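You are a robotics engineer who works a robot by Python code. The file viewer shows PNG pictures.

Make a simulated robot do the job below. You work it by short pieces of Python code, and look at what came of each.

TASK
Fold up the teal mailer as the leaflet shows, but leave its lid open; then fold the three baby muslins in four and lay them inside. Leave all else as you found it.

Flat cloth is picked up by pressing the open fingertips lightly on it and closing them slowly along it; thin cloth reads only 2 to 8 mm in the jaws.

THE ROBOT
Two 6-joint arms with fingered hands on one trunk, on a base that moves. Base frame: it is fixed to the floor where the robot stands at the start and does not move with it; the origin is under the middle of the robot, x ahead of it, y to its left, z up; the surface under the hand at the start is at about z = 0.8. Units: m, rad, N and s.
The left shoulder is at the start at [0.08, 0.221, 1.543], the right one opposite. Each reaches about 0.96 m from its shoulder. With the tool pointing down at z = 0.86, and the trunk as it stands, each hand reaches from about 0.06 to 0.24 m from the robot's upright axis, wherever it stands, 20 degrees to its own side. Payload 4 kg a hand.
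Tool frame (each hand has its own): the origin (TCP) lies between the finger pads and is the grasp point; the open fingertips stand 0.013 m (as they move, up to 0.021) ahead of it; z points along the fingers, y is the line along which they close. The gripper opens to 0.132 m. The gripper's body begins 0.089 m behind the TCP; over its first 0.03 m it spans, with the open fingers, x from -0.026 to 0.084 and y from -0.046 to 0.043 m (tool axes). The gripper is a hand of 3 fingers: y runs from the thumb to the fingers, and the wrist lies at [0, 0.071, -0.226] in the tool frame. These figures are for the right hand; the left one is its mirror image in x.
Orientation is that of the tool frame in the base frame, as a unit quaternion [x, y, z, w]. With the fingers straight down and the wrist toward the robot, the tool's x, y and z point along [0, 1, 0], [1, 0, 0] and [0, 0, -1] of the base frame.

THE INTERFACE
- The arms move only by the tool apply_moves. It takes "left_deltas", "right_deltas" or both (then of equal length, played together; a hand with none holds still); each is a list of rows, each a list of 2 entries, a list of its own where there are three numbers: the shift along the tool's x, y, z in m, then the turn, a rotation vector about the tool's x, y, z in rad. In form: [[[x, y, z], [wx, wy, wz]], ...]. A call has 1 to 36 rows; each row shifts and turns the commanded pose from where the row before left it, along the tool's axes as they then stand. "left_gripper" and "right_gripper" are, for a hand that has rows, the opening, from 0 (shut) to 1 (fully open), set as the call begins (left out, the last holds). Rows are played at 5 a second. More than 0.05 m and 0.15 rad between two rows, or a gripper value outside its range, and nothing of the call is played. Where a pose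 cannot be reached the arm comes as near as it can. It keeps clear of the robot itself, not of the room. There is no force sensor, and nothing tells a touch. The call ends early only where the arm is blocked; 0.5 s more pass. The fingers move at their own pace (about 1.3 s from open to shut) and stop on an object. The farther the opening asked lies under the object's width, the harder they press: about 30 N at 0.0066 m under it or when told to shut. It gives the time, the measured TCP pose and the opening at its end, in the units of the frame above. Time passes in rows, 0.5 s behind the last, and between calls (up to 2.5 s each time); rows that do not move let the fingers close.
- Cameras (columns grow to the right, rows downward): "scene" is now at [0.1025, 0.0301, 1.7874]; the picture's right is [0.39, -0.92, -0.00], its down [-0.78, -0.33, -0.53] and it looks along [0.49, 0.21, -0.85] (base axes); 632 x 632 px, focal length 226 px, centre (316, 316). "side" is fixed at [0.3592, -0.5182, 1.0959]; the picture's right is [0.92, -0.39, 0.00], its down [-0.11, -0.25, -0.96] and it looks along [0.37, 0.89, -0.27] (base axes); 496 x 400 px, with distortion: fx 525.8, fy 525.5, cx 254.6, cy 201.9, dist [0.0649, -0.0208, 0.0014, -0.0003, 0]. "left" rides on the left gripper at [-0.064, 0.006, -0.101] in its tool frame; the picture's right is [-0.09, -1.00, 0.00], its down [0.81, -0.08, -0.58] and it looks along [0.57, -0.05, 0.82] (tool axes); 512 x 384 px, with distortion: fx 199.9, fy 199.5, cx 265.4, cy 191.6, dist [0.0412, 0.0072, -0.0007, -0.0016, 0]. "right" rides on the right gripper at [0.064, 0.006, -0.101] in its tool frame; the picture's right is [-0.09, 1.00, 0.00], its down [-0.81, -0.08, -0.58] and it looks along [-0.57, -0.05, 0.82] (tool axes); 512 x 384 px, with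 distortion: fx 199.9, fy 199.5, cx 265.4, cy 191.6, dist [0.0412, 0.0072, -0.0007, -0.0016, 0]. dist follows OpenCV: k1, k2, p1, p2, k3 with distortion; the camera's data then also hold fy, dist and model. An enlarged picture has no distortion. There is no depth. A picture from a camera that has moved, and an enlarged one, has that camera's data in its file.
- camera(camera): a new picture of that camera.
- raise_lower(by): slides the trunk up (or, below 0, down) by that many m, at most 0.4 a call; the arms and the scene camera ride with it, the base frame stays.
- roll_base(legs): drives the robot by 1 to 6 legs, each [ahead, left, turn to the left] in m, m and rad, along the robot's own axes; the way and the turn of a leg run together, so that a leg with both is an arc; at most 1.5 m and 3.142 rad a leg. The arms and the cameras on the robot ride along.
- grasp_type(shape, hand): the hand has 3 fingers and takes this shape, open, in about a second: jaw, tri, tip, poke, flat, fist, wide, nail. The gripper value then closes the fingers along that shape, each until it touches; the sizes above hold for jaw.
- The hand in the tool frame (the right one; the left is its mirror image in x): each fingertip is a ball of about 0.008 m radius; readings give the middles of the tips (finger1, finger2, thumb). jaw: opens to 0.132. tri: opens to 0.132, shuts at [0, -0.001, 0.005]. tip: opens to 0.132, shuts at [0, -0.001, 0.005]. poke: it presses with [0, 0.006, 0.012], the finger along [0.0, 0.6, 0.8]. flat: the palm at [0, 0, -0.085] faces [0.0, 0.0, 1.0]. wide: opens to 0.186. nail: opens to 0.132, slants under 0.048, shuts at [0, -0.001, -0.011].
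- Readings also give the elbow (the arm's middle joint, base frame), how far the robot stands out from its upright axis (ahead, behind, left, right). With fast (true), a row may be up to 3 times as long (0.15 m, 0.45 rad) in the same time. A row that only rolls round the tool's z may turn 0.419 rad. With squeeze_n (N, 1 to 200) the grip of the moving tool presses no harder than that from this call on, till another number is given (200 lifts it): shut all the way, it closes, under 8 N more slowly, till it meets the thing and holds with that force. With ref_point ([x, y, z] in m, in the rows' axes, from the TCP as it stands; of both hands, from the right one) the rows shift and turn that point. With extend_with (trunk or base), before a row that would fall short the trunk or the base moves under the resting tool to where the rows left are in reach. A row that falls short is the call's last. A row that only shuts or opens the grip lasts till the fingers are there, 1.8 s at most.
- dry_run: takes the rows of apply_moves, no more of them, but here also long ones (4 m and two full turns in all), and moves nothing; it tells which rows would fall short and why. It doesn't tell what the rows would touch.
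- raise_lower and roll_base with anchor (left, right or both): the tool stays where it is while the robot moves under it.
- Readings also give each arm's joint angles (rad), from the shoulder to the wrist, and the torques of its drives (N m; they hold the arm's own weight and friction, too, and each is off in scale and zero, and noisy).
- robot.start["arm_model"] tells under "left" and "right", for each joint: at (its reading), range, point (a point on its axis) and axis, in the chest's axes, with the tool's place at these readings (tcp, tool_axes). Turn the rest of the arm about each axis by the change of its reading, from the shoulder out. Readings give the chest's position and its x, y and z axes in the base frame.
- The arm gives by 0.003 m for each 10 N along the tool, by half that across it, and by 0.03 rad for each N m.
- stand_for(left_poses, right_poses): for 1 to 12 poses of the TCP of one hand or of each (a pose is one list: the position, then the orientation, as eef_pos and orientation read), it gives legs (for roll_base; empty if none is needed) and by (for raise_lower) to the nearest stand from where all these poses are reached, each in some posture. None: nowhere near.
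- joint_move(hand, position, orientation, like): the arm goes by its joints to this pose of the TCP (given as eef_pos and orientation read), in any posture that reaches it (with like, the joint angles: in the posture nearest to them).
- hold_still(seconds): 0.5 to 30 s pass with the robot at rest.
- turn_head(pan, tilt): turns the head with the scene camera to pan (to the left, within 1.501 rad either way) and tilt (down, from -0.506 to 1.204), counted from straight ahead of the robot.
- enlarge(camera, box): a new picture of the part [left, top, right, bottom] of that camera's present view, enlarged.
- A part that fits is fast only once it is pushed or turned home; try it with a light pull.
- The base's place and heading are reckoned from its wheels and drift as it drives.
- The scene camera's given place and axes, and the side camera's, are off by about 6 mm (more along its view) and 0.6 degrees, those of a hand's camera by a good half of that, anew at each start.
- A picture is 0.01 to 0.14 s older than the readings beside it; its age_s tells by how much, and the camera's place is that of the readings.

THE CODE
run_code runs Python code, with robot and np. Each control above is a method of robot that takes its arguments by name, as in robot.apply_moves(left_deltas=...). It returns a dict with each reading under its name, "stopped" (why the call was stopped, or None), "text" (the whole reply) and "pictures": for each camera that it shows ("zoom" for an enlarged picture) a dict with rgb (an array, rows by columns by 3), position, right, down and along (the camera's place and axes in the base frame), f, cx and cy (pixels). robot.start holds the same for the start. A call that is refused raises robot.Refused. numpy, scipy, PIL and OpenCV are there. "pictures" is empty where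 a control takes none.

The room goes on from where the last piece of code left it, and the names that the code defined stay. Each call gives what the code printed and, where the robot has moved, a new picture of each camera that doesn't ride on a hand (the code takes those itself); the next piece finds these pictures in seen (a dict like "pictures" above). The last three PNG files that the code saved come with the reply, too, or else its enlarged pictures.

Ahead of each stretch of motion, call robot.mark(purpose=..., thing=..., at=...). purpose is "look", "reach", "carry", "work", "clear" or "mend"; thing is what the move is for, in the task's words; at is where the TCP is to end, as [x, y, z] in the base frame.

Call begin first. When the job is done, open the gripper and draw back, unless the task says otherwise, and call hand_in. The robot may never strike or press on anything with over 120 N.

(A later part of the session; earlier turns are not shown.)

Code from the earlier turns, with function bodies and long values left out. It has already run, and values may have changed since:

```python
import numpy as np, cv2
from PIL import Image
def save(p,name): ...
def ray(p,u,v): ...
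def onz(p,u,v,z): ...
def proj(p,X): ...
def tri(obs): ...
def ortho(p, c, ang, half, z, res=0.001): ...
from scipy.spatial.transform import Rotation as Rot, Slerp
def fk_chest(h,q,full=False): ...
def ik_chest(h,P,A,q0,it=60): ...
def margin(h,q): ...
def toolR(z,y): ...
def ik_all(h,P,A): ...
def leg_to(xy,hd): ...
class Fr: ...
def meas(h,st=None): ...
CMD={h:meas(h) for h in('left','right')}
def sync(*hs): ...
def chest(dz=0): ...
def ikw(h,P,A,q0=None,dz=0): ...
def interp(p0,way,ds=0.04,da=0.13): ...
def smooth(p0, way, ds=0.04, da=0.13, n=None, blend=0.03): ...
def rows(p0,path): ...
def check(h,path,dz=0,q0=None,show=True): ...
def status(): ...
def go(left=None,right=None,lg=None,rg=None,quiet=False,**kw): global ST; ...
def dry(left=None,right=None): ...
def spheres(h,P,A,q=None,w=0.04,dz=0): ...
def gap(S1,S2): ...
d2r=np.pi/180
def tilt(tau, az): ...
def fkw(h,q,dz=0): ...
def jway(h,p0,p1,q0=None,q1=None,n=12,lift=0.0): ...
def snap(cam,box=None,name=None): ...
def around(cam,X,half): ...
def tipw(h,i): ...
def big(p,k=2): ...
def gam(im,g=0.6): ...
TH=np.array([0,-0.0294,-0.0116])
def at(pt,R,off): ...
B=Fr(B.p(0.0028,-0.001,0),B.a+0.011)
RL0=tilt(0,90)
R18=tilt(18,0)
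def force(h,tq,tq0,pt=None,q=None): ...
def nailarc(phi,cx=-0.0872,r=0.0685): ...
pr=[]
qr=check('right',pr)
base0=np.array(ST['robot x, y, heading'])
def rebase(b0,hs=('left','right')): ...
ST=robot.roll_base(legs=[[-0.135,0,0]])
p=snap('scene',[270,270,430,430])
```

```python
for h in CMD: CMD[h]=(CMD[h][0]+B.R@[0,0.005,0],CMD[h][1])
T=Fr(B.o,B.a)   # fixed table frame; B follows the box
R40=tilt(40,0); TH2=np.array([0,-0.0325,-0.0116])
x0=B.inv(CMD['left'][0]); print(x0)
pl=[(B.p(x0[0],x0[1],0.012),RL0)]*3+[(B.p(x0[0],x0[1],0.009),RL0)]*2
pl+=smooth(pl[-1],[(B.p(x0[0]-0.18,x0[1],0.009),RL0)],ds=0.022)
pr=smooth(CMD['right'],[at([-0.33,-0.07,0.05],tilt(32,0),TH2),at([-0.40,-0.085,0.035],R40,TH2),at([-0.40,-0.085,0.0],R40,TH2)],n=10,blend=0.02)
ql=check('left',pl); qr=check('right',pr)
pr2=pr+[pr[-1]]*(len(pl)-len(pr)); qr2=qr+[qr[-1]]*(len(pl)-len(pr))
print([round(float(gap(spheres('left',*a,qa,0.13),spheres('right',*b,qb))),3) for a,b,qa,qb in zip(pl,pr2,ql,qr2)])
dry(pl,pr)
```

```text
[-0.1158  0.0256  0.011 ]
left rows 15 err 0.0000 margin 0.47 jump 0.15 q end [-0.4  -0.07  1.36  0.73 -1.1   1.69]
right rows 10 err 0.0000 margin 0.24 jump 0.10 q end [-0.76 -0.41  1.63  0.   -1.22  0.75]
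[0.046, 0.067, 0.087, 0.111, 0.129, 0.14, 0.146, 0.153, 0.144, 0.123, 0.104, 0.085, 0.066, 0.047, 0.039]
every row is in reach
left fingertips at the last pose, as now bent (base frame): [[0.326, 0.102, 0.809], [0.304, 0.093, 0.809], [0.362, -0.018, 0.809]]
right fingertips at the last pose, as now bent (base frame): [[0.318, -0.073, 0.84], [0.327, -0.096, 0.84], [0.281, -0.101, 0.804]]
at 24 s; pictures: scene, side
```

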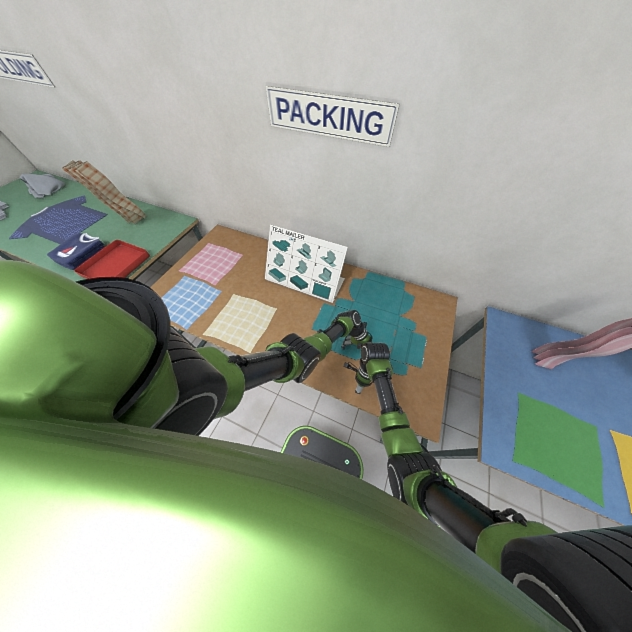

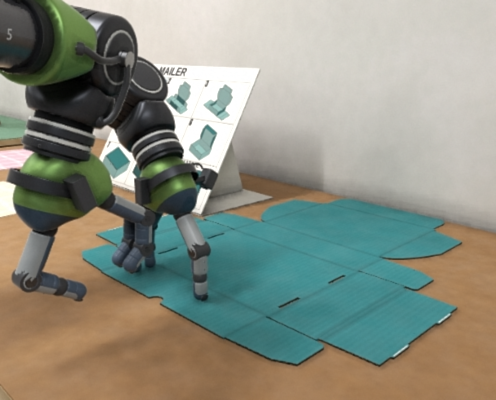

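```python
robot.mark(purpose='mend',thing='teal mailer: slide it to the table edge',at=pl[-1][0].tolist())
go(pl[:7],pr[:7],lg=1.0,rg=0.35)
print('left exerts',force('left',ST['left_joint torques'],[-0.5,16.3,0.09,5.7,0.49,0.03,-0.25]))
p=snap('side',around('side',tipw('left',2),41)); Image.fromarray(gam(big(p,1.5))).save('z2.png')
```

```text
left tcp [-0.1436  0.026   0.0155] off mm [2.2 0.4 6.5] rot [ 0.006 -0.001  0.002] w 0.1318
   tips [[-0.1315, 0.0995, 0.0114], [-0.1559, 0.0998, 0.0103], [-0.1428, -0.0496, 0.0109]] tool [[-0.0123, 0.0734, 0.0045], [0.0121, 0.0738, 0.0056], [-0.0006, -0.0756, 0.0042]]
   q [-0.274, 0.356, 0.0, 0.831, 0.759, -1.1, 1.522] tq [-0.76, 13.98, -0.2, 5.13, 0.3, -0.18, -0.19]
right tcp [-0.3487 -0.0813  0.0517] off mm [-1.2 -0.5  1.8] rot [-0.003  0.001 -0.001] w 0.0462
   tips [[-0.3306, -0.0699, 0.0797], [-0.3308, -0.0934, 0.0794], [-0.3813, -0.0809, 0.041]] tool [[0.0113, 0.0315, -0.0111], [-0.0122, 0.0311, -0.0109], [0.0004, -0.0323, -0.0114]]
   q [-0.689, -0.4, 0.0, 1.758, 0.023, -1.391, 0.682] tq [-0.25, 2.31, -1.44, 6.21, -0.02, 0.11, -0.12]
t 26.5 stopped None chest [-0.0096, -0.1199, 1.543] [-0.0132, -0.1245, 0.369]
left exerts [-0.9997  0.237  -1.8706]
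at 27 s; pictures: scene, side, z2.png
```

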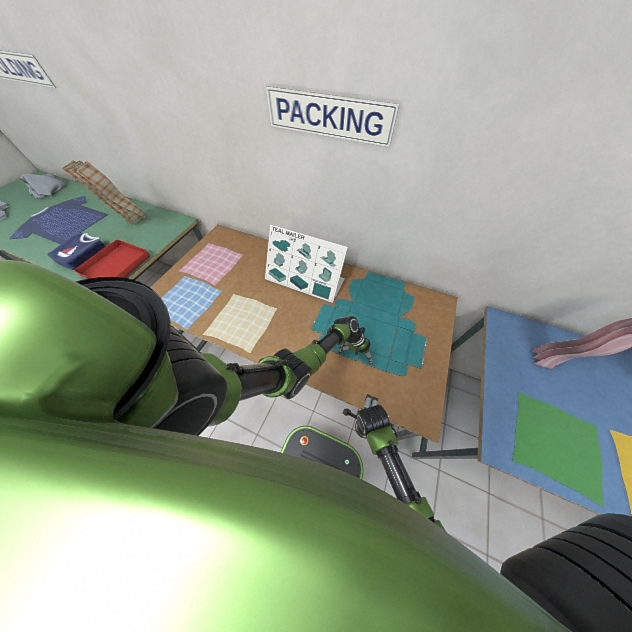

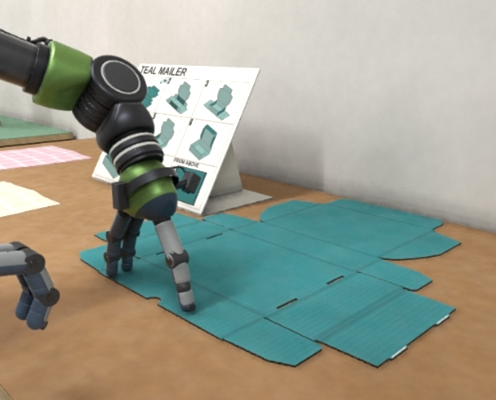

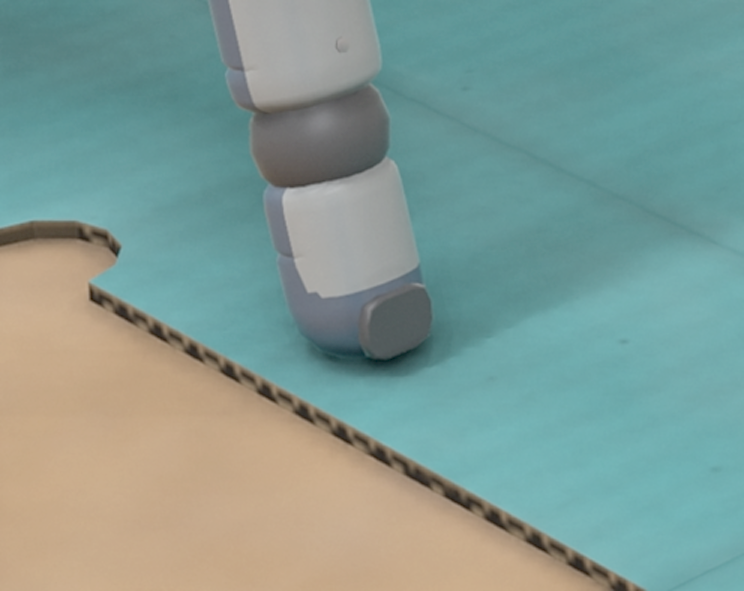

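```python
TH2=np.array([0,-0.0323,-0.0114])
def arc_front(phi,cx,r=0.052,rb=0.0105):
    c,s=np.cos(phi*d2r),np.sin(phi*d2r)
    return cx-r*c-rb*s, 0.0015+r*s-rb*c
for dz in (-0.12,-0.15,-0.18):
    print(dz)
    pl=interp(CMD['left'],[(T.p(-0.012,0.04,0.03),RL0),(T.p(-0.012,0.04,0.01),RL0),(T.p(-0.237,0.04,0.01),RL0)]); ql=check('left',pl,dz)
    pr=interp(CMD['right'],[at([-0.40,-0.085,-0.014],R40,TH2)])
    for phi in range(0,131,10):
        x,z=arc_front(phi,-0.308); pr.append(at([x,-0.085,z],R40,TH2))
    qr=check('right',pr,dz); print([round(float(gap(spheres('left',*pl[-1],ql[-1],0.13,dz),spheres('right',*b,qb,0.046,dz))),3) for b,qb in zip(pr,qr)])
```

```text
-0.12
left rows 11 err 0.0000 margin 0.47 jump 0.38 q end [-0.3  -0.01  1.65  0.67 -1.44  1.85]
right rows 16 err 0.0000 margin 0.23 jump 0.31 q end [-0.48 -0.24  2.   -0.   -1.77  0.47]
[0.087, 0.096, 0.061, 0.062, 0.062, 0.063, 0.062, 0.059, 0.056, 0.054, 0.051, 0.049, 0.047, 0.045, 0.044, 0.04]
-0.15
left rows 11 err 0.0000 margin 0.50 jump 0.48 q end [-0.3  -0.01  1.74  0.66 -1.5   1.91]
right rows 16 err 0.0000 margin 0.14 jump 0.40 q end [-0.48 -0.23  2.08 -0.   -1.85  0.47]
[0.087, 0.096, 0.061, 0.062, 0.062, 0.063, 0.062, 0.059, 0.056, 0.054, 0.051, 0.049, 0.047, 0.045, 0.044, 0.04]
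-0.18
left rows 11 err 0.0000 margin 0.43 jump 0.57 q end [-0.3   0.    1.81  0.66 -1.57  1.96]
right rows 16 err 0.0000 margin 0.05 jump 0.49 q end [-0.48 -0.21  2.15 -0.   -1.95  0.47]
[0.087, 0.096, 0.061, 0.062, 0.062, 0.063, 0.062, 0.059, 0.056, 0.054, 0.051, 0.049, 0.047, 0.045, 0.044, 0.04]
at 27 s; pictures: none, as the robot has not moved
```

```python
sync('left'); CMD['left']=(CMD['left'][0]-[0,0,0.002],CMD['left'][1])
pl=smooth(CMD['left'],[(T.p(-0.143,0.027,0.03),RL0),(T.p(-0.125,0.03,0.035),RL0)],blend=0.008,n=3)
pr=smooth(CMD['right'],[at([-0.402,-0.085,0.025],R40,TH2),at([-0.402,-0.085,0.0],R40,TH2)],blend=0.01,n=3)
robot.mark(purpose='mend',thing='teal mailer: press on the base to slide it',at=T.p(-0.012,0.04,0.016).tolist())
go(pl,pr)
ST=robot.raise_lower(by=-0.12,anchor='both'); status()
BIAS=np.array([-0.001,0,0.001])
def resync(*hs):
    for h in hs or ('left','right'):
        P,A=meas(h); CMD[h]=(P-T.R@BIAS,A)
resync()
pl=smooth(CMD['left'],[(T.p(-0.012,0.04,0.035),RL0),(T.p(-0.012,0.04,0.022),RL0)],blend=0.01)
go(pl,None); TQ0=ST['left_joint torques']
go(interp(CMD['left'],[(T.p(-0.012,0.04,0.008),RL0,3)]),None)
print('left exerts',force('left',ST['left_joint torques'],TQ0))
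```

```text
left tcp [-0.1256  0.0305  0.0355] off mm [-0.6  0.5  0.5] rot [0.006 0.001 0.   ] w 0.1314
   tips [[-0.1133, 0.1039, 0.0314], [-0.1377, 0.1043, 0.0304], [-0.125, -0.0451, 0.0308]] tool [[-0.0123, 0.0734, 0.0045], [0.0121, 0.0738, 0.0056], [-0.0006, -0.0756, 0.0042]]
   q [-0.255, 0.379, 0.0, 0.864, 0.742, -1.154, 1.55] tq [-0.88, 15.84, 0.07, 6.97, 0.34, -0.01, -0.11]
right tcp [-0.3711 -0.0853  0.0129] off mm [-1.1 -0.3  0.9] rot [ 0.003  0.006 -0.001] w 0.0462
   tips [[-0.3539, -0.0741, 0.0416], [-0.3541, -0.0975, 0.0411], [-0.4032, -0.0848, 0.0011]] tool [[0.0113, 0.0315, -0.0111], [-0.0122, 0.0311, -0.0109], [0.0004, -0.0323, -0.0114]]
   q [-0.773, -0.422, 0.0, 1.642, 0.003, -1.22, 0.77] tq [-0.98, 0.32, -1.54, 6.38, -0.06, 0.08, -0.03]
t 27.7 stopped None chest [-0.0086, -0.1192, 1.543] [-0.0132, -0.1245, 0.369]
left tcp [-0.1258  0.0299  0.0357] off mm [-0.8 -0.1  0.7] rot [0.006 0.001 0.002] w 0.1314
   tips [[-0.1137, 0.1034, 0.0317], [-0.1381, 0.1038, 0.0306], [-0.1251, -0.0456, 0.031]] tool [[-0.0123, 0.0734, 0.0045], [0.0121, 0.0738, 0.0056], [-0.0006, -0.0756, 0.0042]]
   q [-0.257, 0.284, 0.0, 1.365, 0.668, -1.464, 1.822] tq [-0.64, 15.92, 0.11, 7.18, 0.41, 0.05, -0.13]
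right tcp [-0.3706 -0.0853  0.0139] off mm [-0.6 -0.3  1.9] rot [0.003 0.001 0.   ] w 0.0462
   tips [[-0.3535, -0.0741, 0.0427], [-0.3537, -0.0976, 0.0422], [-0.4026, -0.0849, 0.0019]] tool [[0.0113, 0.0315, -0.0111], [-0.0122, 0.0311, -0.0109], [0.0004, -0.0323, -0.0114]]
   q [-0.771, -0.517, 0.0, 2.065, 0.002, -1.548, 0.768] tq [-0.69, -0.45, -1.49, 7.19, -0.2, 0.06, -0.06]
t 30.1 stopped None chest [-0.0092, -0.1197, 1.4229] [-0.0133, -0.1245, 0.369]
left tcp [-0.013  0.04   0.023] off mm [-1.  0.  1.] rot [-0.002  0.     0.   ] w 0.1314
   tips [[-0.0007, 0.1134, 0.0184], [-0.0251, 0.1138, 0.0173], [-0.0123, -0.0356, 0.0189]] tool [[-0.0123, 0.0734, 0.0045], [0.0121, 0.0738, 0.0056], [-0.0006, -0.0756, 0.0042]]
   q [-0.188, 0.679, 0.0, 0.691, 0.717, -1.292, 1.585] tq [-0.48, 21.49, 0.39, 6.62, 0.53, 0.1, -0.3]
right tcp [-0.3709 -0.0851  0.0132] off mm [-1.3  0.2  0.3] rot [-0.001  0.002 -0.   ] w 0.0462
   tips [[-0.3538, -0.0738, 0.0419], [-0.354, -0.0973, 0.0415], [-0.403, -0.0847, 0.0013]] tool [[0.0113, 0.0315, -0.0111], [-0.0122, 0.0311, -0.0109], [0.0004, -0.0323, -0.0114]]
   q [-0.777, -0.517, 0.0, 2.063, 0.0, -1.545, 0.773] tq [-0.42, 0.0, -1.69, 6.96, -0.13, 0.22, -0.13]
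t 31.7 stopped None chest [-0.0087, -0.1195, 1.423] [-0.0133, -0.1245, 0.369]
left tcp [-0.0115  0.0392  0.0141] off mm [ 0.5 -0.8  6.1] rot [ 0.001 -0.004  0.002] w 0.1314
   tips [[0.0, 0.1139, 0.009], [-0.024, 0.1146, 0.009], [-0.0107, -0.0364, 0.0098]] tool [[-0.0117, 0.0746, 0.0052], [0.0123, 0.0754, 0.0051], [-0.0006, -0.0756, 0.0042]]
   q [-0.19, 0.714, 0.0, 0.597, 0.726, -1.243, 1.546] tq [-0.52, 16.31, 0.38, 3.78, -0.29, 0.83, -0.57]
right tcp [-0.3713 -0.0854  0.013 ] off mm [-1.8 -0.   0.1] rot [0. 0. 0.] w 0.0462
   tips [[-0.3543, -0.0741, 0.0418], [-0.3545, -0.0976, 0.0413], [-0.4034, -0.0849, 0.001]] tool [[0.0113, 0.0315, -0.0111], [-0.0122, 0.0311, -0.0109], [0.0004, -0.0323, -0.0114]]
   q [-0.771, -0.515, 0.0, 2.059, 0.002, -1.545, 0.768] tq [-0.22, 0.15, -1.23, 6.67, -0.08, 0.16, -0.1]
t 32.8 stopped None chest [-0.0106, -0.1204, 1.4232] [-0.0133, -0.1245, 0.369]
left exerts [  3.3138  -0.7324 -12.0022]
at 33 s; pictures: scene, side
```

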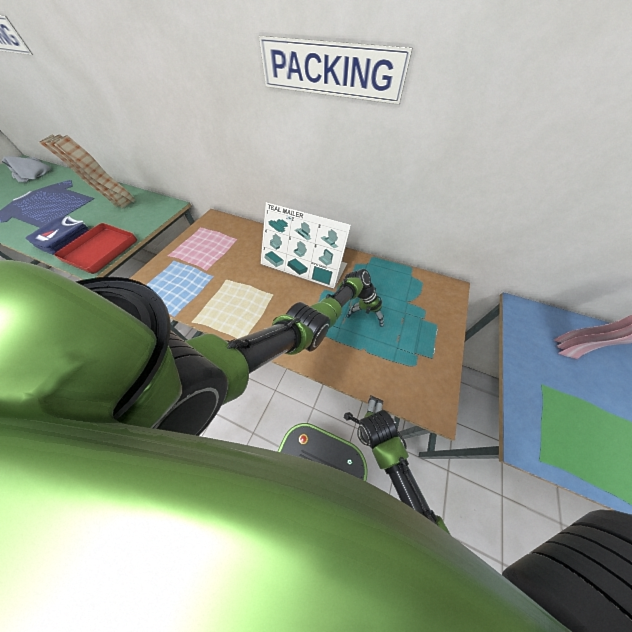

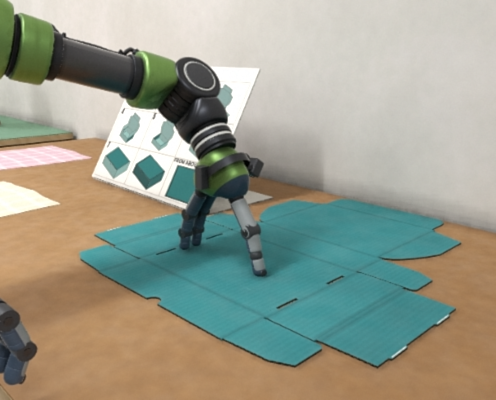

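```python
robot.mark(purpose='carry',thing='teal mailer: slide it to the table edge',at=T.p(-0.237,0.04,0.014).tolist())
pl=smooth(CMD['left'],[(T.p(-0.052,0.04,0.008),RL0)],ds=0.015)
pr=smooth(CMD['right'],[at([-0.402,-0.085,-0.015],R40,TH2)],n=len(pl))
go(pl,pr)
print('left exerts',force('left',ST['left_joint torques'],[-0.5,19.8,0.39,6.6,0.5,0.1,-0.3]))
```

```text
left tcp [-0.0488  0.0395  0.0145] off mm [ 3.2 -0.5  6.5] rot [ 0.002 -0.013  0.   ] w 0.1318
   tips [[-0.0364, 0.1138, 0.01], [-0.0607, 0.1137, 0.0089], [-0.0488, -0.0368, 0.0104]] tool [[-0.0124, 0.0742, 0.0048], [0.0119, 0.0742, 0.0056], [0.0, -0.0763, 0.004]]
   q [-0.204, 0.522, 0.0, 0.935, 0.698, -1.34, 1.651] tq [-1.39, 9.97, 0.0, 2.21, 0.31, -1.05, 0.26]
right tcp [-0.3709 -0.0848 -0.0029] off mm [-1.   0.2  0.1] rot [0.003 0.001 0.   ] w 0.0462
   tips [[-0.3539, -0.0736, 0.0259], [-0.354, -0.0971, 0.0254], [-0.403, -0.0844, -0.0149]] tool [[0.0113, 0.0315, -0.0111], [-0.0122, 0.0311, -0.0109], [0.0004, -0.0323, -0.0114]]
   q [-0.775, -0.508, 0.0, 2.011, 0.002, -1.501, 0.771] tq [-0.16, -0.27, -1.62, 6.81, -0.16, 0.23, -0.09]
t 34.3 stopped None chest [-0.0093, -0.1198, 1.4231] [-0.0132, -0.1245, 0.369]
left exerts [-5.5417 -0.3607 -9.5081]
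at 34 s; pictures: scene, side
```

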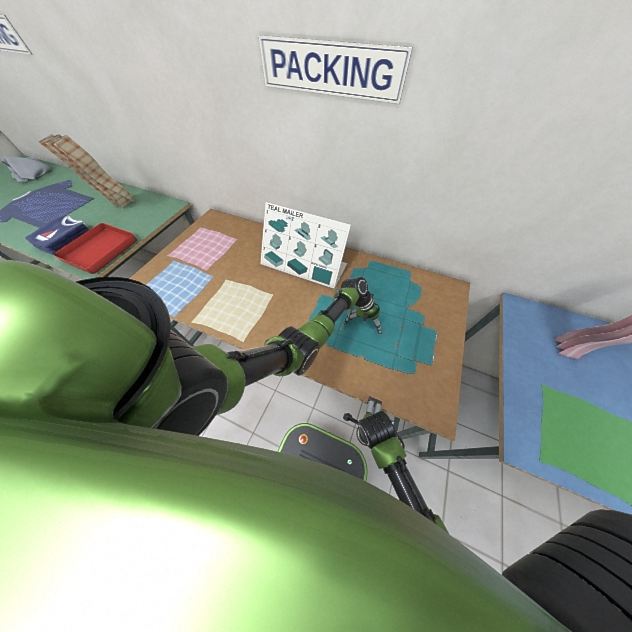

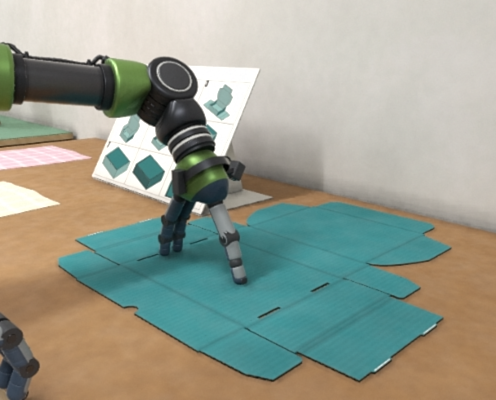

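```python
pl=smooth(CMD['left'],[(T.p(-0.236,0.04,0.008),RL0)],ds=0.025)
go(pl,None)
def top(fr=None,half=(0.25,0.3),z=0.803,res=0.0005,name='z1.png',c=(0,0),grid=True):
    fr=fr or B; s=snap('scene'); cs=np.array([proj(s,fr.p(c[0]+a*half[0],c[1]+b*half[1],z-0.8)) for a in(-1,1) for b in(-1,1)])
    lo=cs.min(0); hi=cs.max(0); m=(lo+hi)/2; hh=min((hi-lo).max()/2,315); m=np.clip(m,hh,632-hh)
    p=snap('scene',[m[0]-hh,m[1]-hh,m[0]+hh,m[1]+hh]); im=ortho(p,fr.p(c[0],c[1],0),fr.a,half,z,res)
    if grid:
        for x in np.arange(-1,1,0.05):
            for y in np.arange(-1.5,1.5,0.05):
                v=(half[0]+c[0]-x)/res; u=(half[1]+c[1]-y)/res
                if 0<=v<im.shape[0] and 0<=u<im.shape[1]: cv2.circle(im,(int(round(u)),int(round(v))),4 if abs(x)+abs(y)<1e-6 else 2,(255,0,0),-1)
    Image.fromarray(im).save(name); return p
B=Fr(T.p(-0.215,0,0),T.a+0.018)
top(); snap('right',None,'z2.png');
```

```text
left tcp [-0.2324  0.0396  0.0146] off mm [ 3.6 -0.4  6.6] rot [ 0.004 -0.013  0.   ] w 0.1321
   tips [[-0.2207, 0.1131, 0.0089], [-0.2443, 0.1138, 0.0091], [-0.2326, -0.0356, 0.0101]] tool [[-0.0117, 0.0735, 0.0061], [0.0119, 0.0742, 0.0056], [0.0002, -0.0752, 0.0042]]
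   q [-0.305, -0.009, 0.0, 1.67, 0.66, -1.435, 1.859] tq [-2.05, 1.53, 0.31, 2.05, 0.35, -1.09, 0.36]
right tcp [-0.3713 -0.0852 -0.0029] off mm [-1.3 -0.2  0.1] rot [0.003 0.001 0.   ] w 0.0462
   tips [[-0.3542, -0.0739, 0.0259], [-0.3544, -0.0974, 0.0254], [-0.4033, -0.0848, -0.0149]] tool [[0.0113, 0.0315, -0.0111], [-0.0122, 0.0311, -0.0109], [0.0004, -0.0323, -0.0114]]
   q [-0.773, -0.508, 0.0, 2.011, 0.002, -1.501, 0.77] tq [-0.63, -0.18, -1.37, 6.95, -0.18, 0.17, -0.05]
t 36.6 stopped None chest [-0.0103, -0.1202, 1.4232] [-0.0132, -0.1245, 0.369]
at 37 s; pictures: scene, side, z1.png, z2.png
```

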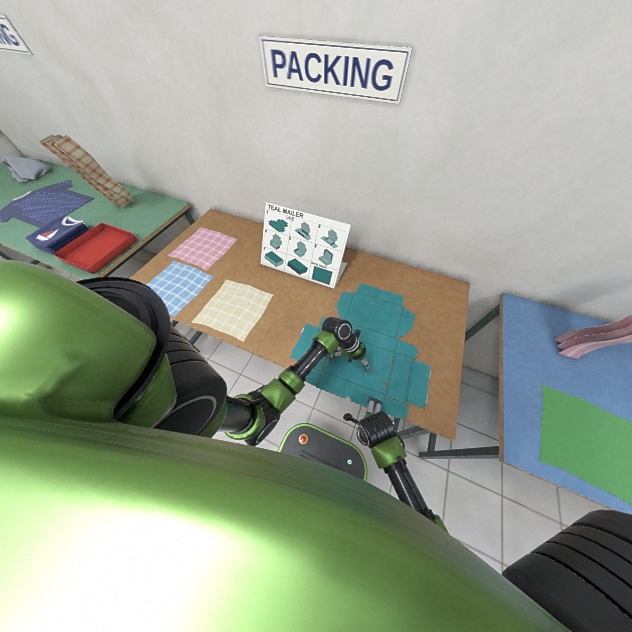

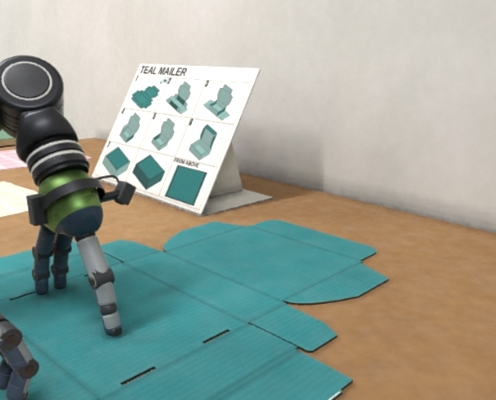

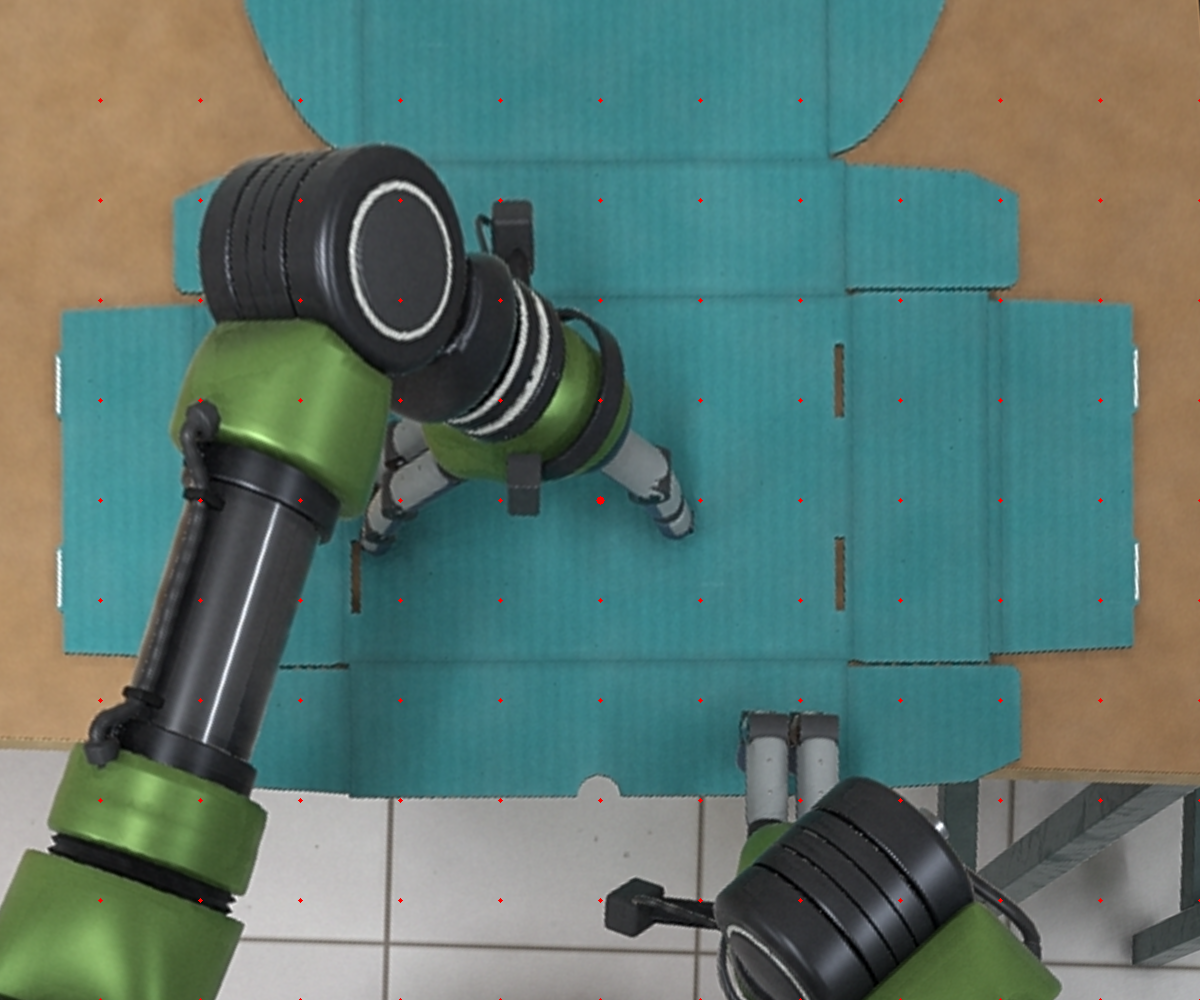

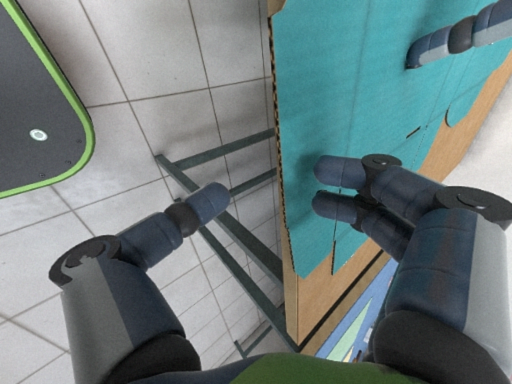

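```python
B=Fr(B.p(0.010,0.0005,0),B.a+0.003)
p=snap('right',[200,0,400,384//1]) if False else snap('right')
im=big(p,2.5)
def line(im,p,k,A_,B_,col=(255,0,0),n=12):
    uv=(proj(p,np.linspace(A_,B_,n))+0.5)*k
    if (np.abs(uv)<5000).all(): cv2.polylines(im,[np.round(uv*8).astype(np.int32)],False,col,1,cv2.LINE_AA,3)
line(im,p,2.5,B.p(-0.1595,-0.126,0.003),B.p(-0.1595,0.0,0.003)); line(im,p,2.5,B.p(-0.091,-0.126,0.003),B.p(-0.091,0.0,0.003)); line(im,p,2.5,B.p(-0.091,-0.126,0.003),B.p(0.091,-0.126,0.003))
line(im,p,2.5,T.p(-0.344,-0.38,0),T.p(-0.342,0.0,0),(255,255,0))
Image.fromarray(im).save('z1.png')
print(B.inv(T.p(-0.3435,-0.085,0)),B.inv(tipw('right',2)))
```

```text
[-0.1403 -0.0828  0.    ] [-0.2001 -0.0813 -0.0149]
at 37 s; pictures: z1.png
```

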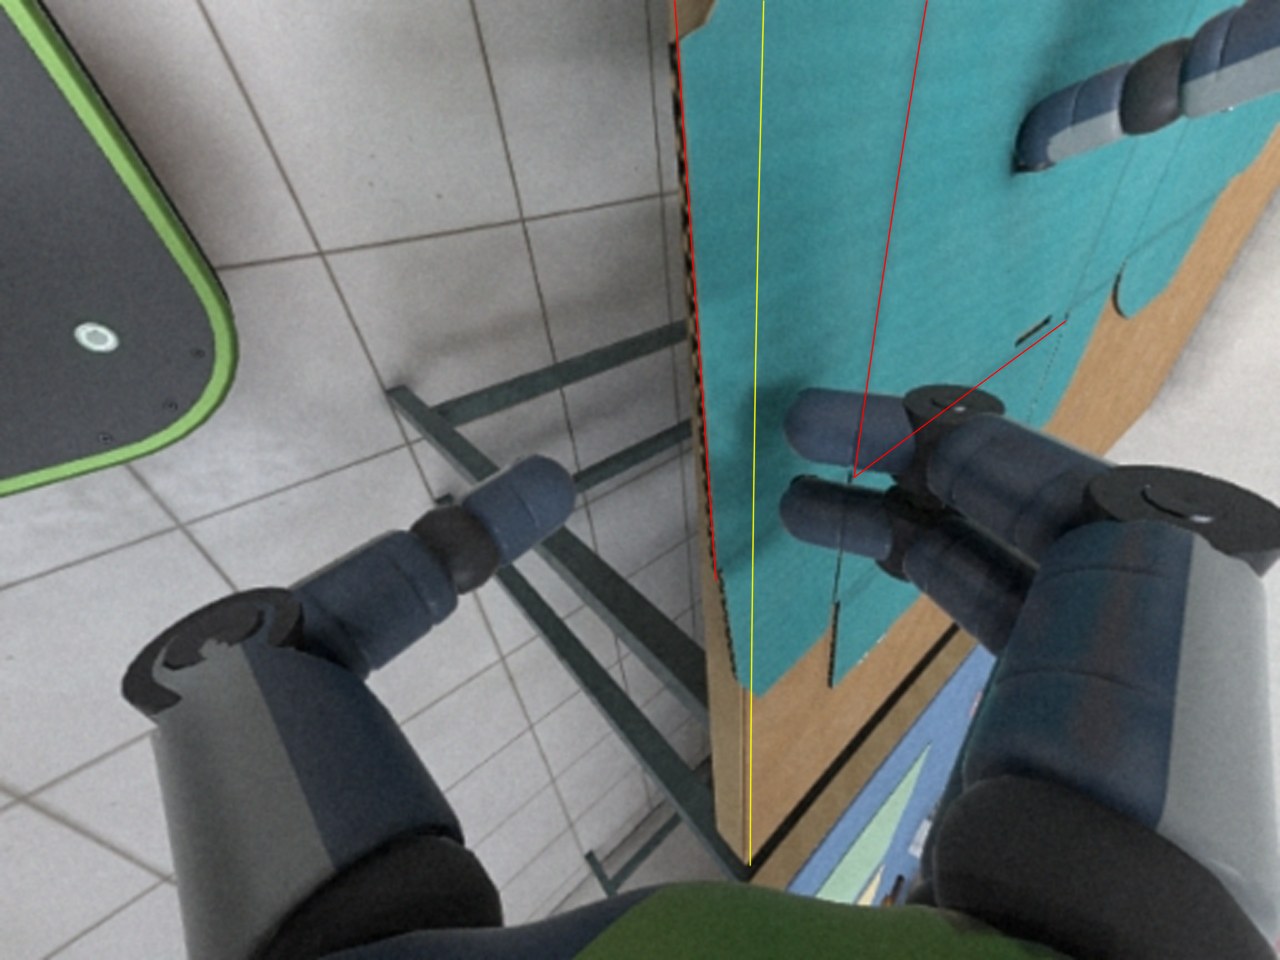

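```python
pl=[(T.p(-0.241,0.04,0.008),RL0),(T.p(-0.246,0.04,0.008),RL0),(T.p(-0.246,0.04,0.008),RL0),(T.p(-0.243,0.04,0.006),RL0)]
B=Fr(B.o+T.R@[-0.010,0,0],B.a)
R40=tilt(40,0)
pr=smooth(CMD['right'],[at([-0.1455,-0.082,-0.015],R40,TH2)],n=4)
robot.mark(purpose='reach',thing='teal mailer: front wall',at=pr[-1][0].tolist())
go(pl,pr)
p=snap('right'); im=big(p,2.5)
line(im,p,2.5,B.p(-0.1595,-0.126,0.003),B.p(-0.1595,0.0,0.003)); line(im,p,2.5,B.p(-0.091,-0.126,0.003),B.p(-0.091,0.0,0.003)); line(im,p,2.5,B.p(-0.091,-0.126,0.003),B.p(0.091,-0.126,0.003))
Image.fromarray(im).save('z1.png'); TQR=ST['right_joint torques']
```

```text
left tcp [-0.0266  0.0388  0.0144] off mm [ 0.6 -1.1  8.4] rot [ 0.002 -0.009  0.002] w 0.1318
   tips [[-0.0135, 0.112, 0.0086], [-0.037, 0.1132, 0.0089], [-0.0279, -0.0364, 0.0096]] tool [[-0.0117, 0.0735, 0.0061], [0.0119, 0.0742, 0.0056], [0.0, -0.0752, 0.0046]]
   q [-0.312, -0.03, 0.0, 1.689, 0.66, -1.433, 1.869] tq [-0.41, 2.54, -0.35, 1.43, -0.55, 0.15, -0.33]
right tcp [-0.1145 -0.0818 -0.0031] off mm [-1.1  0.2 -0.1] rot [-0.004  0.001  0.005] w 0.0462
   tips [[-0.0976, -0.0703, 0.0256], [-0.0976, -0.0938, 0.0253], [-0.1466, -0.0816, -0.0151]] tool [[0.0113, 0.0315, -0.0111], [-0.0122, 0.0311, -0.0109], [0.0004, -0.0323, -0.0114]]
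   q [-0.637, -0.417, 0.0, 1.953, -0.003, -1.538, 0.607] tq [-0.78, 1.96, -1.58, 7.12, -0.14, 0.2, -0.13]
t 38.8 stopped None chest [-0.0116, -0.1206, 1.4232] [-0.0133, -0.1245, 0.369]
at 39 s; pictures: scene, side, z1.png
```

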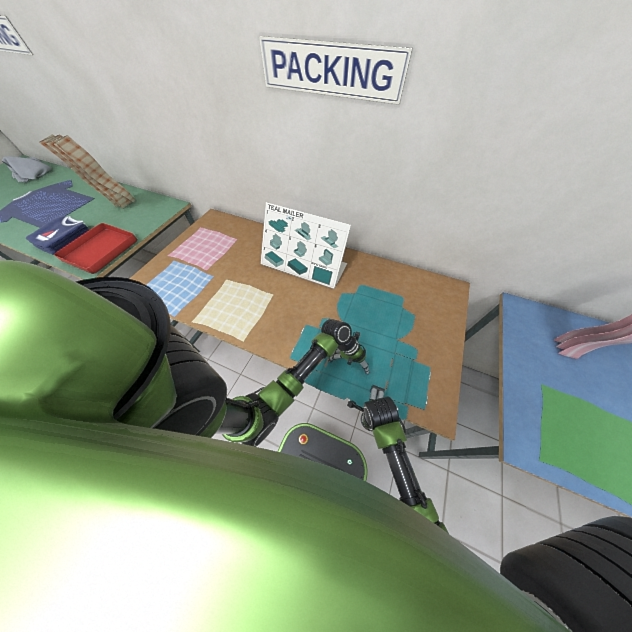

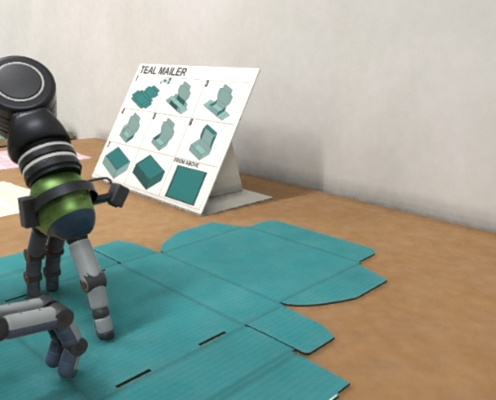

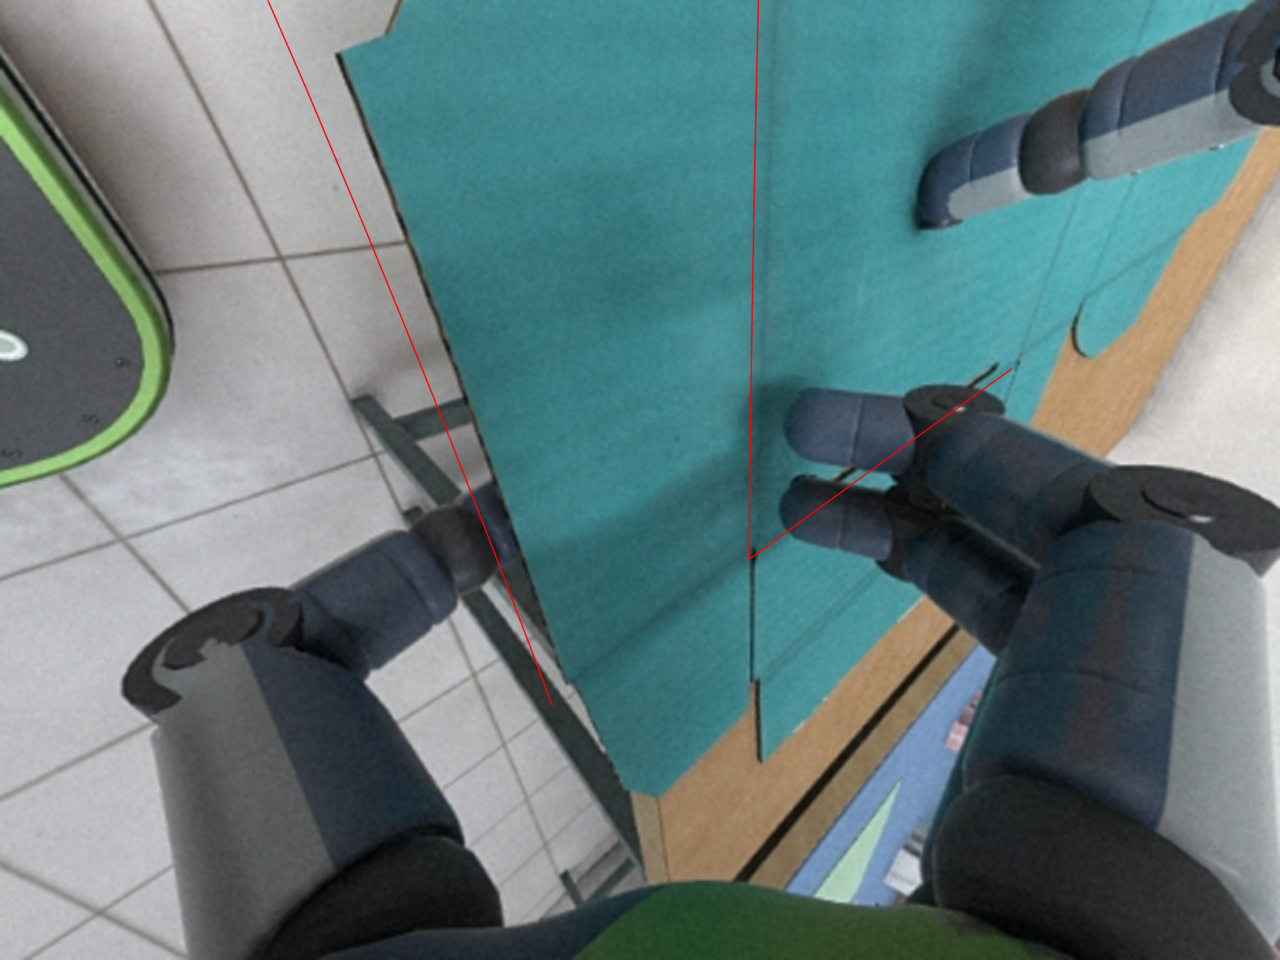

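```python
B=Fr(B.p(0.004,0,0),B.a)
pr=[at([-0.1485,-0.082,z],R40,TH2) for z in (-0.009,-0.002,0.005,0.012)]
for phi in (30,40,50,60):
    x,z=arc_front(phi,-0.091,r=0.056-phi*0.00007); pr.append(at([x+0.001,-0.082,z],R40,TH2))
robot.mark(purpose='work',thing='teal mailer: front wall',at=pr[-1][0].tolist())
go(None,pr)
print('right exerts',force('right',ST['right_joint torques'],TQR,tipw('right',2)))
snap('right',None,'z1.png'); snap('left',None,'z2.png');
```

```text
left tcp [-0.0295  0.0385  0.0144] off mm [ 1.7 -1.4  8.4] rot [ 0.002 -0.011  0.008] w 0.1318
   tips [[-0.0169, 0.1129, 0.0099], [-0.0404, 0.1129, 0.0088], [-0.0303, -0.0364, 0.0104]] tool [[-0.0116, 0.0745, 0.0048], [0.0119, 0.0742, 0.0056], [-0.0001, -0.0749, 0.0039]]
   q [-0.312, -0.03, 0.0, 1.689, 0.66, -1.428, 1.873] tq [-0.56, 1.81, 0.27, 0.87, -0.27, -0.41, -0.27]
right tcp [-0.0948 -0.0822  0.0517] off mm [-1.8 -0.2 -1.4] rot [-0.003 -0.001  0.007] w 0.0462
   tips [[-0.0779, -0.0707, 0.0804], [-0.0779, -0.0942, 0.0801], [-0.1283, -0.0825, 0.0398]] tool [[0.0113, 0.0315, -0.0111], [-0.0122, 0.0311, -0.0109], [0.0, -0.0333, -0.0125]]
   q [-0.581, -0.374, 0.0, 2.082, -0.005, -1.71, 0.55] tq [-0.36, 7.27, -1.21, 10.0, -0.44, 1.42, -0.13]
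t 41.1 stopped None chest [-0.0109, -0.1208, 1.4231] [-0.0133, -0.1245, 0.369]
right exerts [4.7563 1.6027 4.9682]
at 41 s; pictures: scene, side, z1.png, z2.png
```

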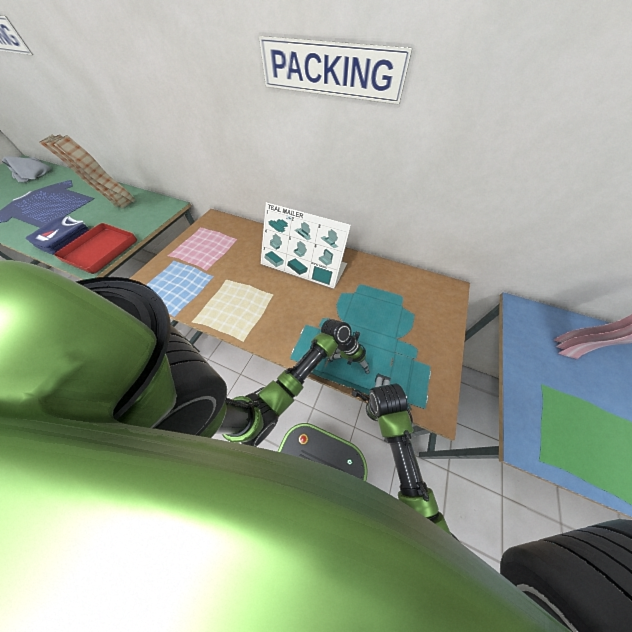

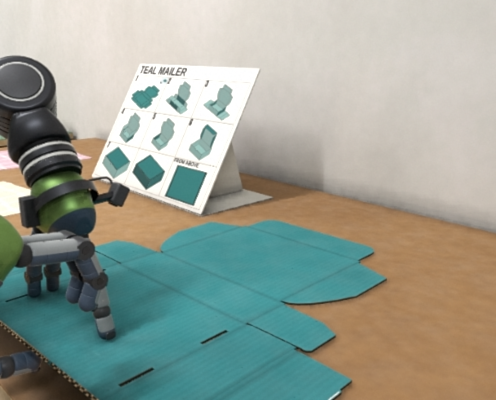

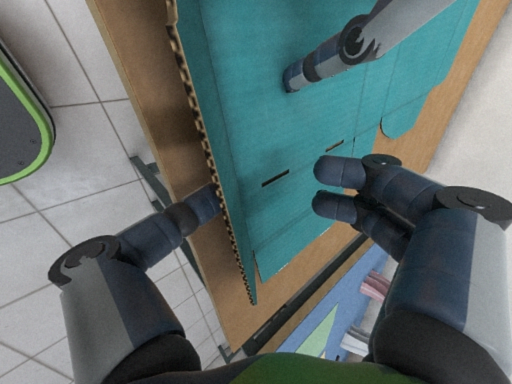

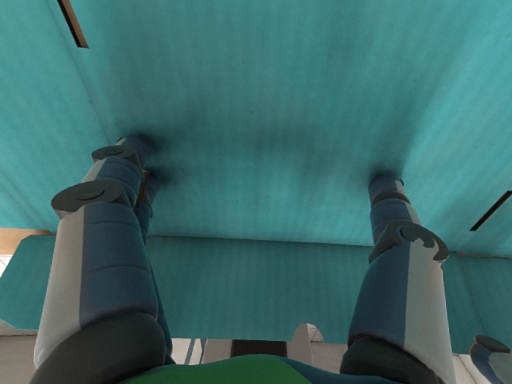

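```python
pr=[]
for phi in (70,80,90,100,110,118,123):
    x,z=arc_front(phi,-0.091,r=0.056-phi*0.00007); pr.append(at([x+0.003,-0.082,z+0.001],R40,TH2))
robot.mark(purpose='work',thing='teal mailer: front wall',at=pr[-1][0].tolist())
go(None,pr)
print('right exerts',force('right',ST['right_joint torques'],[-0.7,6.5,-1.4,7.3,-0.14,0.2,-0.13],tipw('right',2)))
def wall_overlay(p,angs,k=2.5,X0=-0.091,sg=-1,H=0.0685,ys=(-0.126,0.126)):
    im=big(p,k)
    line(im,p,k,B.p(X0,ys[0],0.003),B.p(X0,ys[1],0.003),(255,255,0),30)
    for a in angs:
        x=X0+sg*H*np.cos(a*d2r); z=0.0015+H*np.sin(a*d2r); line(im,p,k,B.p(x,ys[0],z),B.p(x,ys[1],z),(255,0,0) if a!=90 else (0,255,0),30)
    return im
Image.fromarray(wall_overlay(snap('right'),(90,100,110,120))).save('z1.png')
```

```text
left tcp [-0.0289  0.0386  0.0143] off mm [ 2.2 -1.3  8.3] rot [ 0.003 -0.013  0.011] w 0.1314
   tips [[-0.0161, 0.112, 0.0085], [-0.04, 0.1129, 0.0088], [-0.0295, -0.0363, 0.0101]] tool [[-0.012, 0.0735, 0.0062], [0.0119, 0.0742, 0.0056], [-0.0001, -0.0749, 0.0039]]
   q [-0.314, -0.028, 0.0, 1.689, 0.656, -1.424, 1.874] tq [-0.55, 0.89, 0.35, 1.02, -0.19, -0.77, -0.19]
right tcp [-0.0418 -0.0812  0.0611] off mm [-2.9  0.8  1.1] rot [-0.004  0.004  0.006] w 0.0446
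   tips [[-0.0241, -0.0692, 0.0888], [-0.0242, -0.0928, 0.089], [-0.0726, -0.0815, 0.0506]] tool [[0.0118, 0.0314, -0.0099], [-0.0118, 0.0313, -0.0102], [-0.0001, -0.0304, -0.0116]]
   q [-0.483, -0.241, 0.0, 2.009, -0.002, -1.773, 0.454] tq [0.19, 8.0, -1.5, 7.33, -0.65, 1.13, -0.08]
t 43.2 stopped None chest [-0.0114, -0.1204, 1.4232] [-0.0133, -0.1245, 0.369]
right exerts [ 5.1017 -0.4339 -2.2557]
at 43 s; pictures: scene, side, z1.png
```

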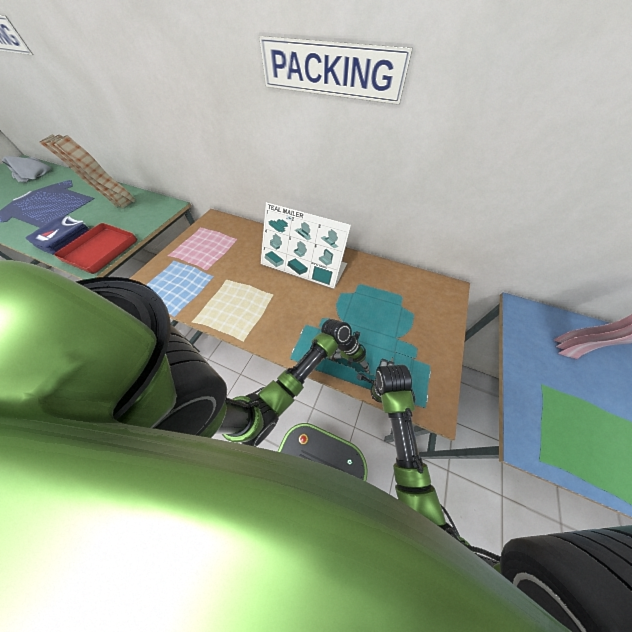

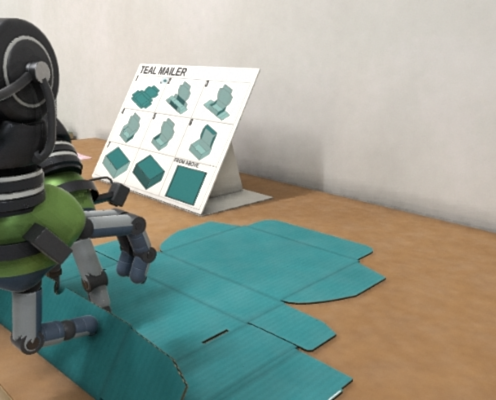

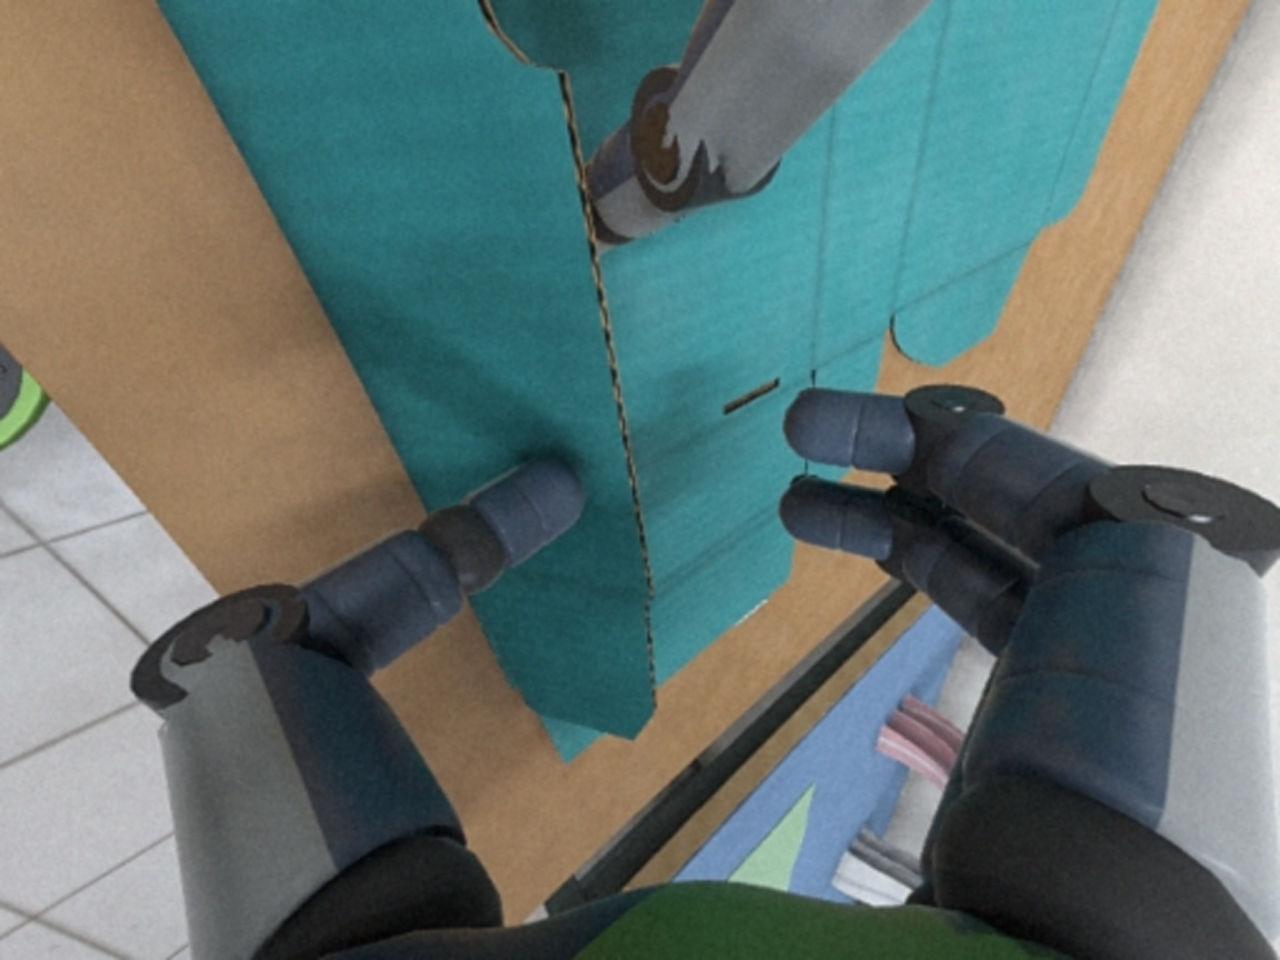

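```python
def line(im,p,k,A_,B_,col=(255,0,0),n=30):
    X=np.linspace(A_,B_,n); D=X-p['position']; ok=(D@p['along'])>0.45*np.linalg.norm(D,axis=1)
    uv=(proj(p,X[ok])+0.5)*k
    if len(uv)>1: cv2.polylines(im,[np.round(uv*8).astype(np.int32)],False,col,1,cv2.LINE_AA,3)
Image.fromarray(wall_overlay(snap('right'),(90,100,110,120,130),k=2)).save('z1.png')
pr=[]
for phi in (112,100,88,78):
    x,z=arc_front(phi,-0.091,r=0.050); pr.append(at([x+0.001,-0.082,z],R40,TH2))
go(None,pr)
print('right exerts',force('right',ST['right_joint torques'],[-0.7,4.5,-1.4,7.3,-0.14,0.2,-0.13],tipw('right',2)))
Image.fromarray(wall_overlay(snap('right'),(70,80,90,100,110),k=2.5)).save('z2.png')
```

```text
left tcp [-0.0289  0.0382  0.0142] off mm [ 2.3 -1.7  8.2] rot [ 0.006 -0.011  0.011] w 0.1311
   tips [[-0.0162, 0.1121, 0.0096], [-0.0399, 0.1125, 0.0089], [-0.0295, -0.0367, 0.0099]] tool [[-0.0119, 0.074, 0.0052], [0.0119, 0.0742, 0.0056], [-0.0001, -0.0749, 0.0039]]
   q [-0.314, -0.028, 0.0, 1.688, 0.656, -1.426, 1.876] tq [-0.66, 1.61, -0.25, 0.83, -0.57, -0.81, -0.17]
right tcp [-0.0798 -0.0814  0.0612] off mm [-1.2  0.6  0.9] rot [-0.003 -0.001  0.005] w 0.0462
   tips [[-0.0631, -0.0691, 0.0895], [-0.063, -0.0935, 0.0896], [-0.112, -0.0815, 0.0492]] tool [[0.0121, 0.031, -0.0109], [-0.0123, 0.031, -0.011], [0.0001, -0.0324, -0.0116]]
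   q [-0.553, -0.335, 0.0, 2.084, -0.003, -1.751, 0.524] tq [-0.05, 4.07, -1.23, 6.78, -0.08, 0.39, -0.14]
t 44.8 stopped None chest [-0.0107, -0.1205, 1.4231] [-0.0132, -0.1245, 0.369]
right exerts [ 1.1359  0.0631 -2.1019]
at 45 s; pictures: scene, side, z1.png, z2.png
```

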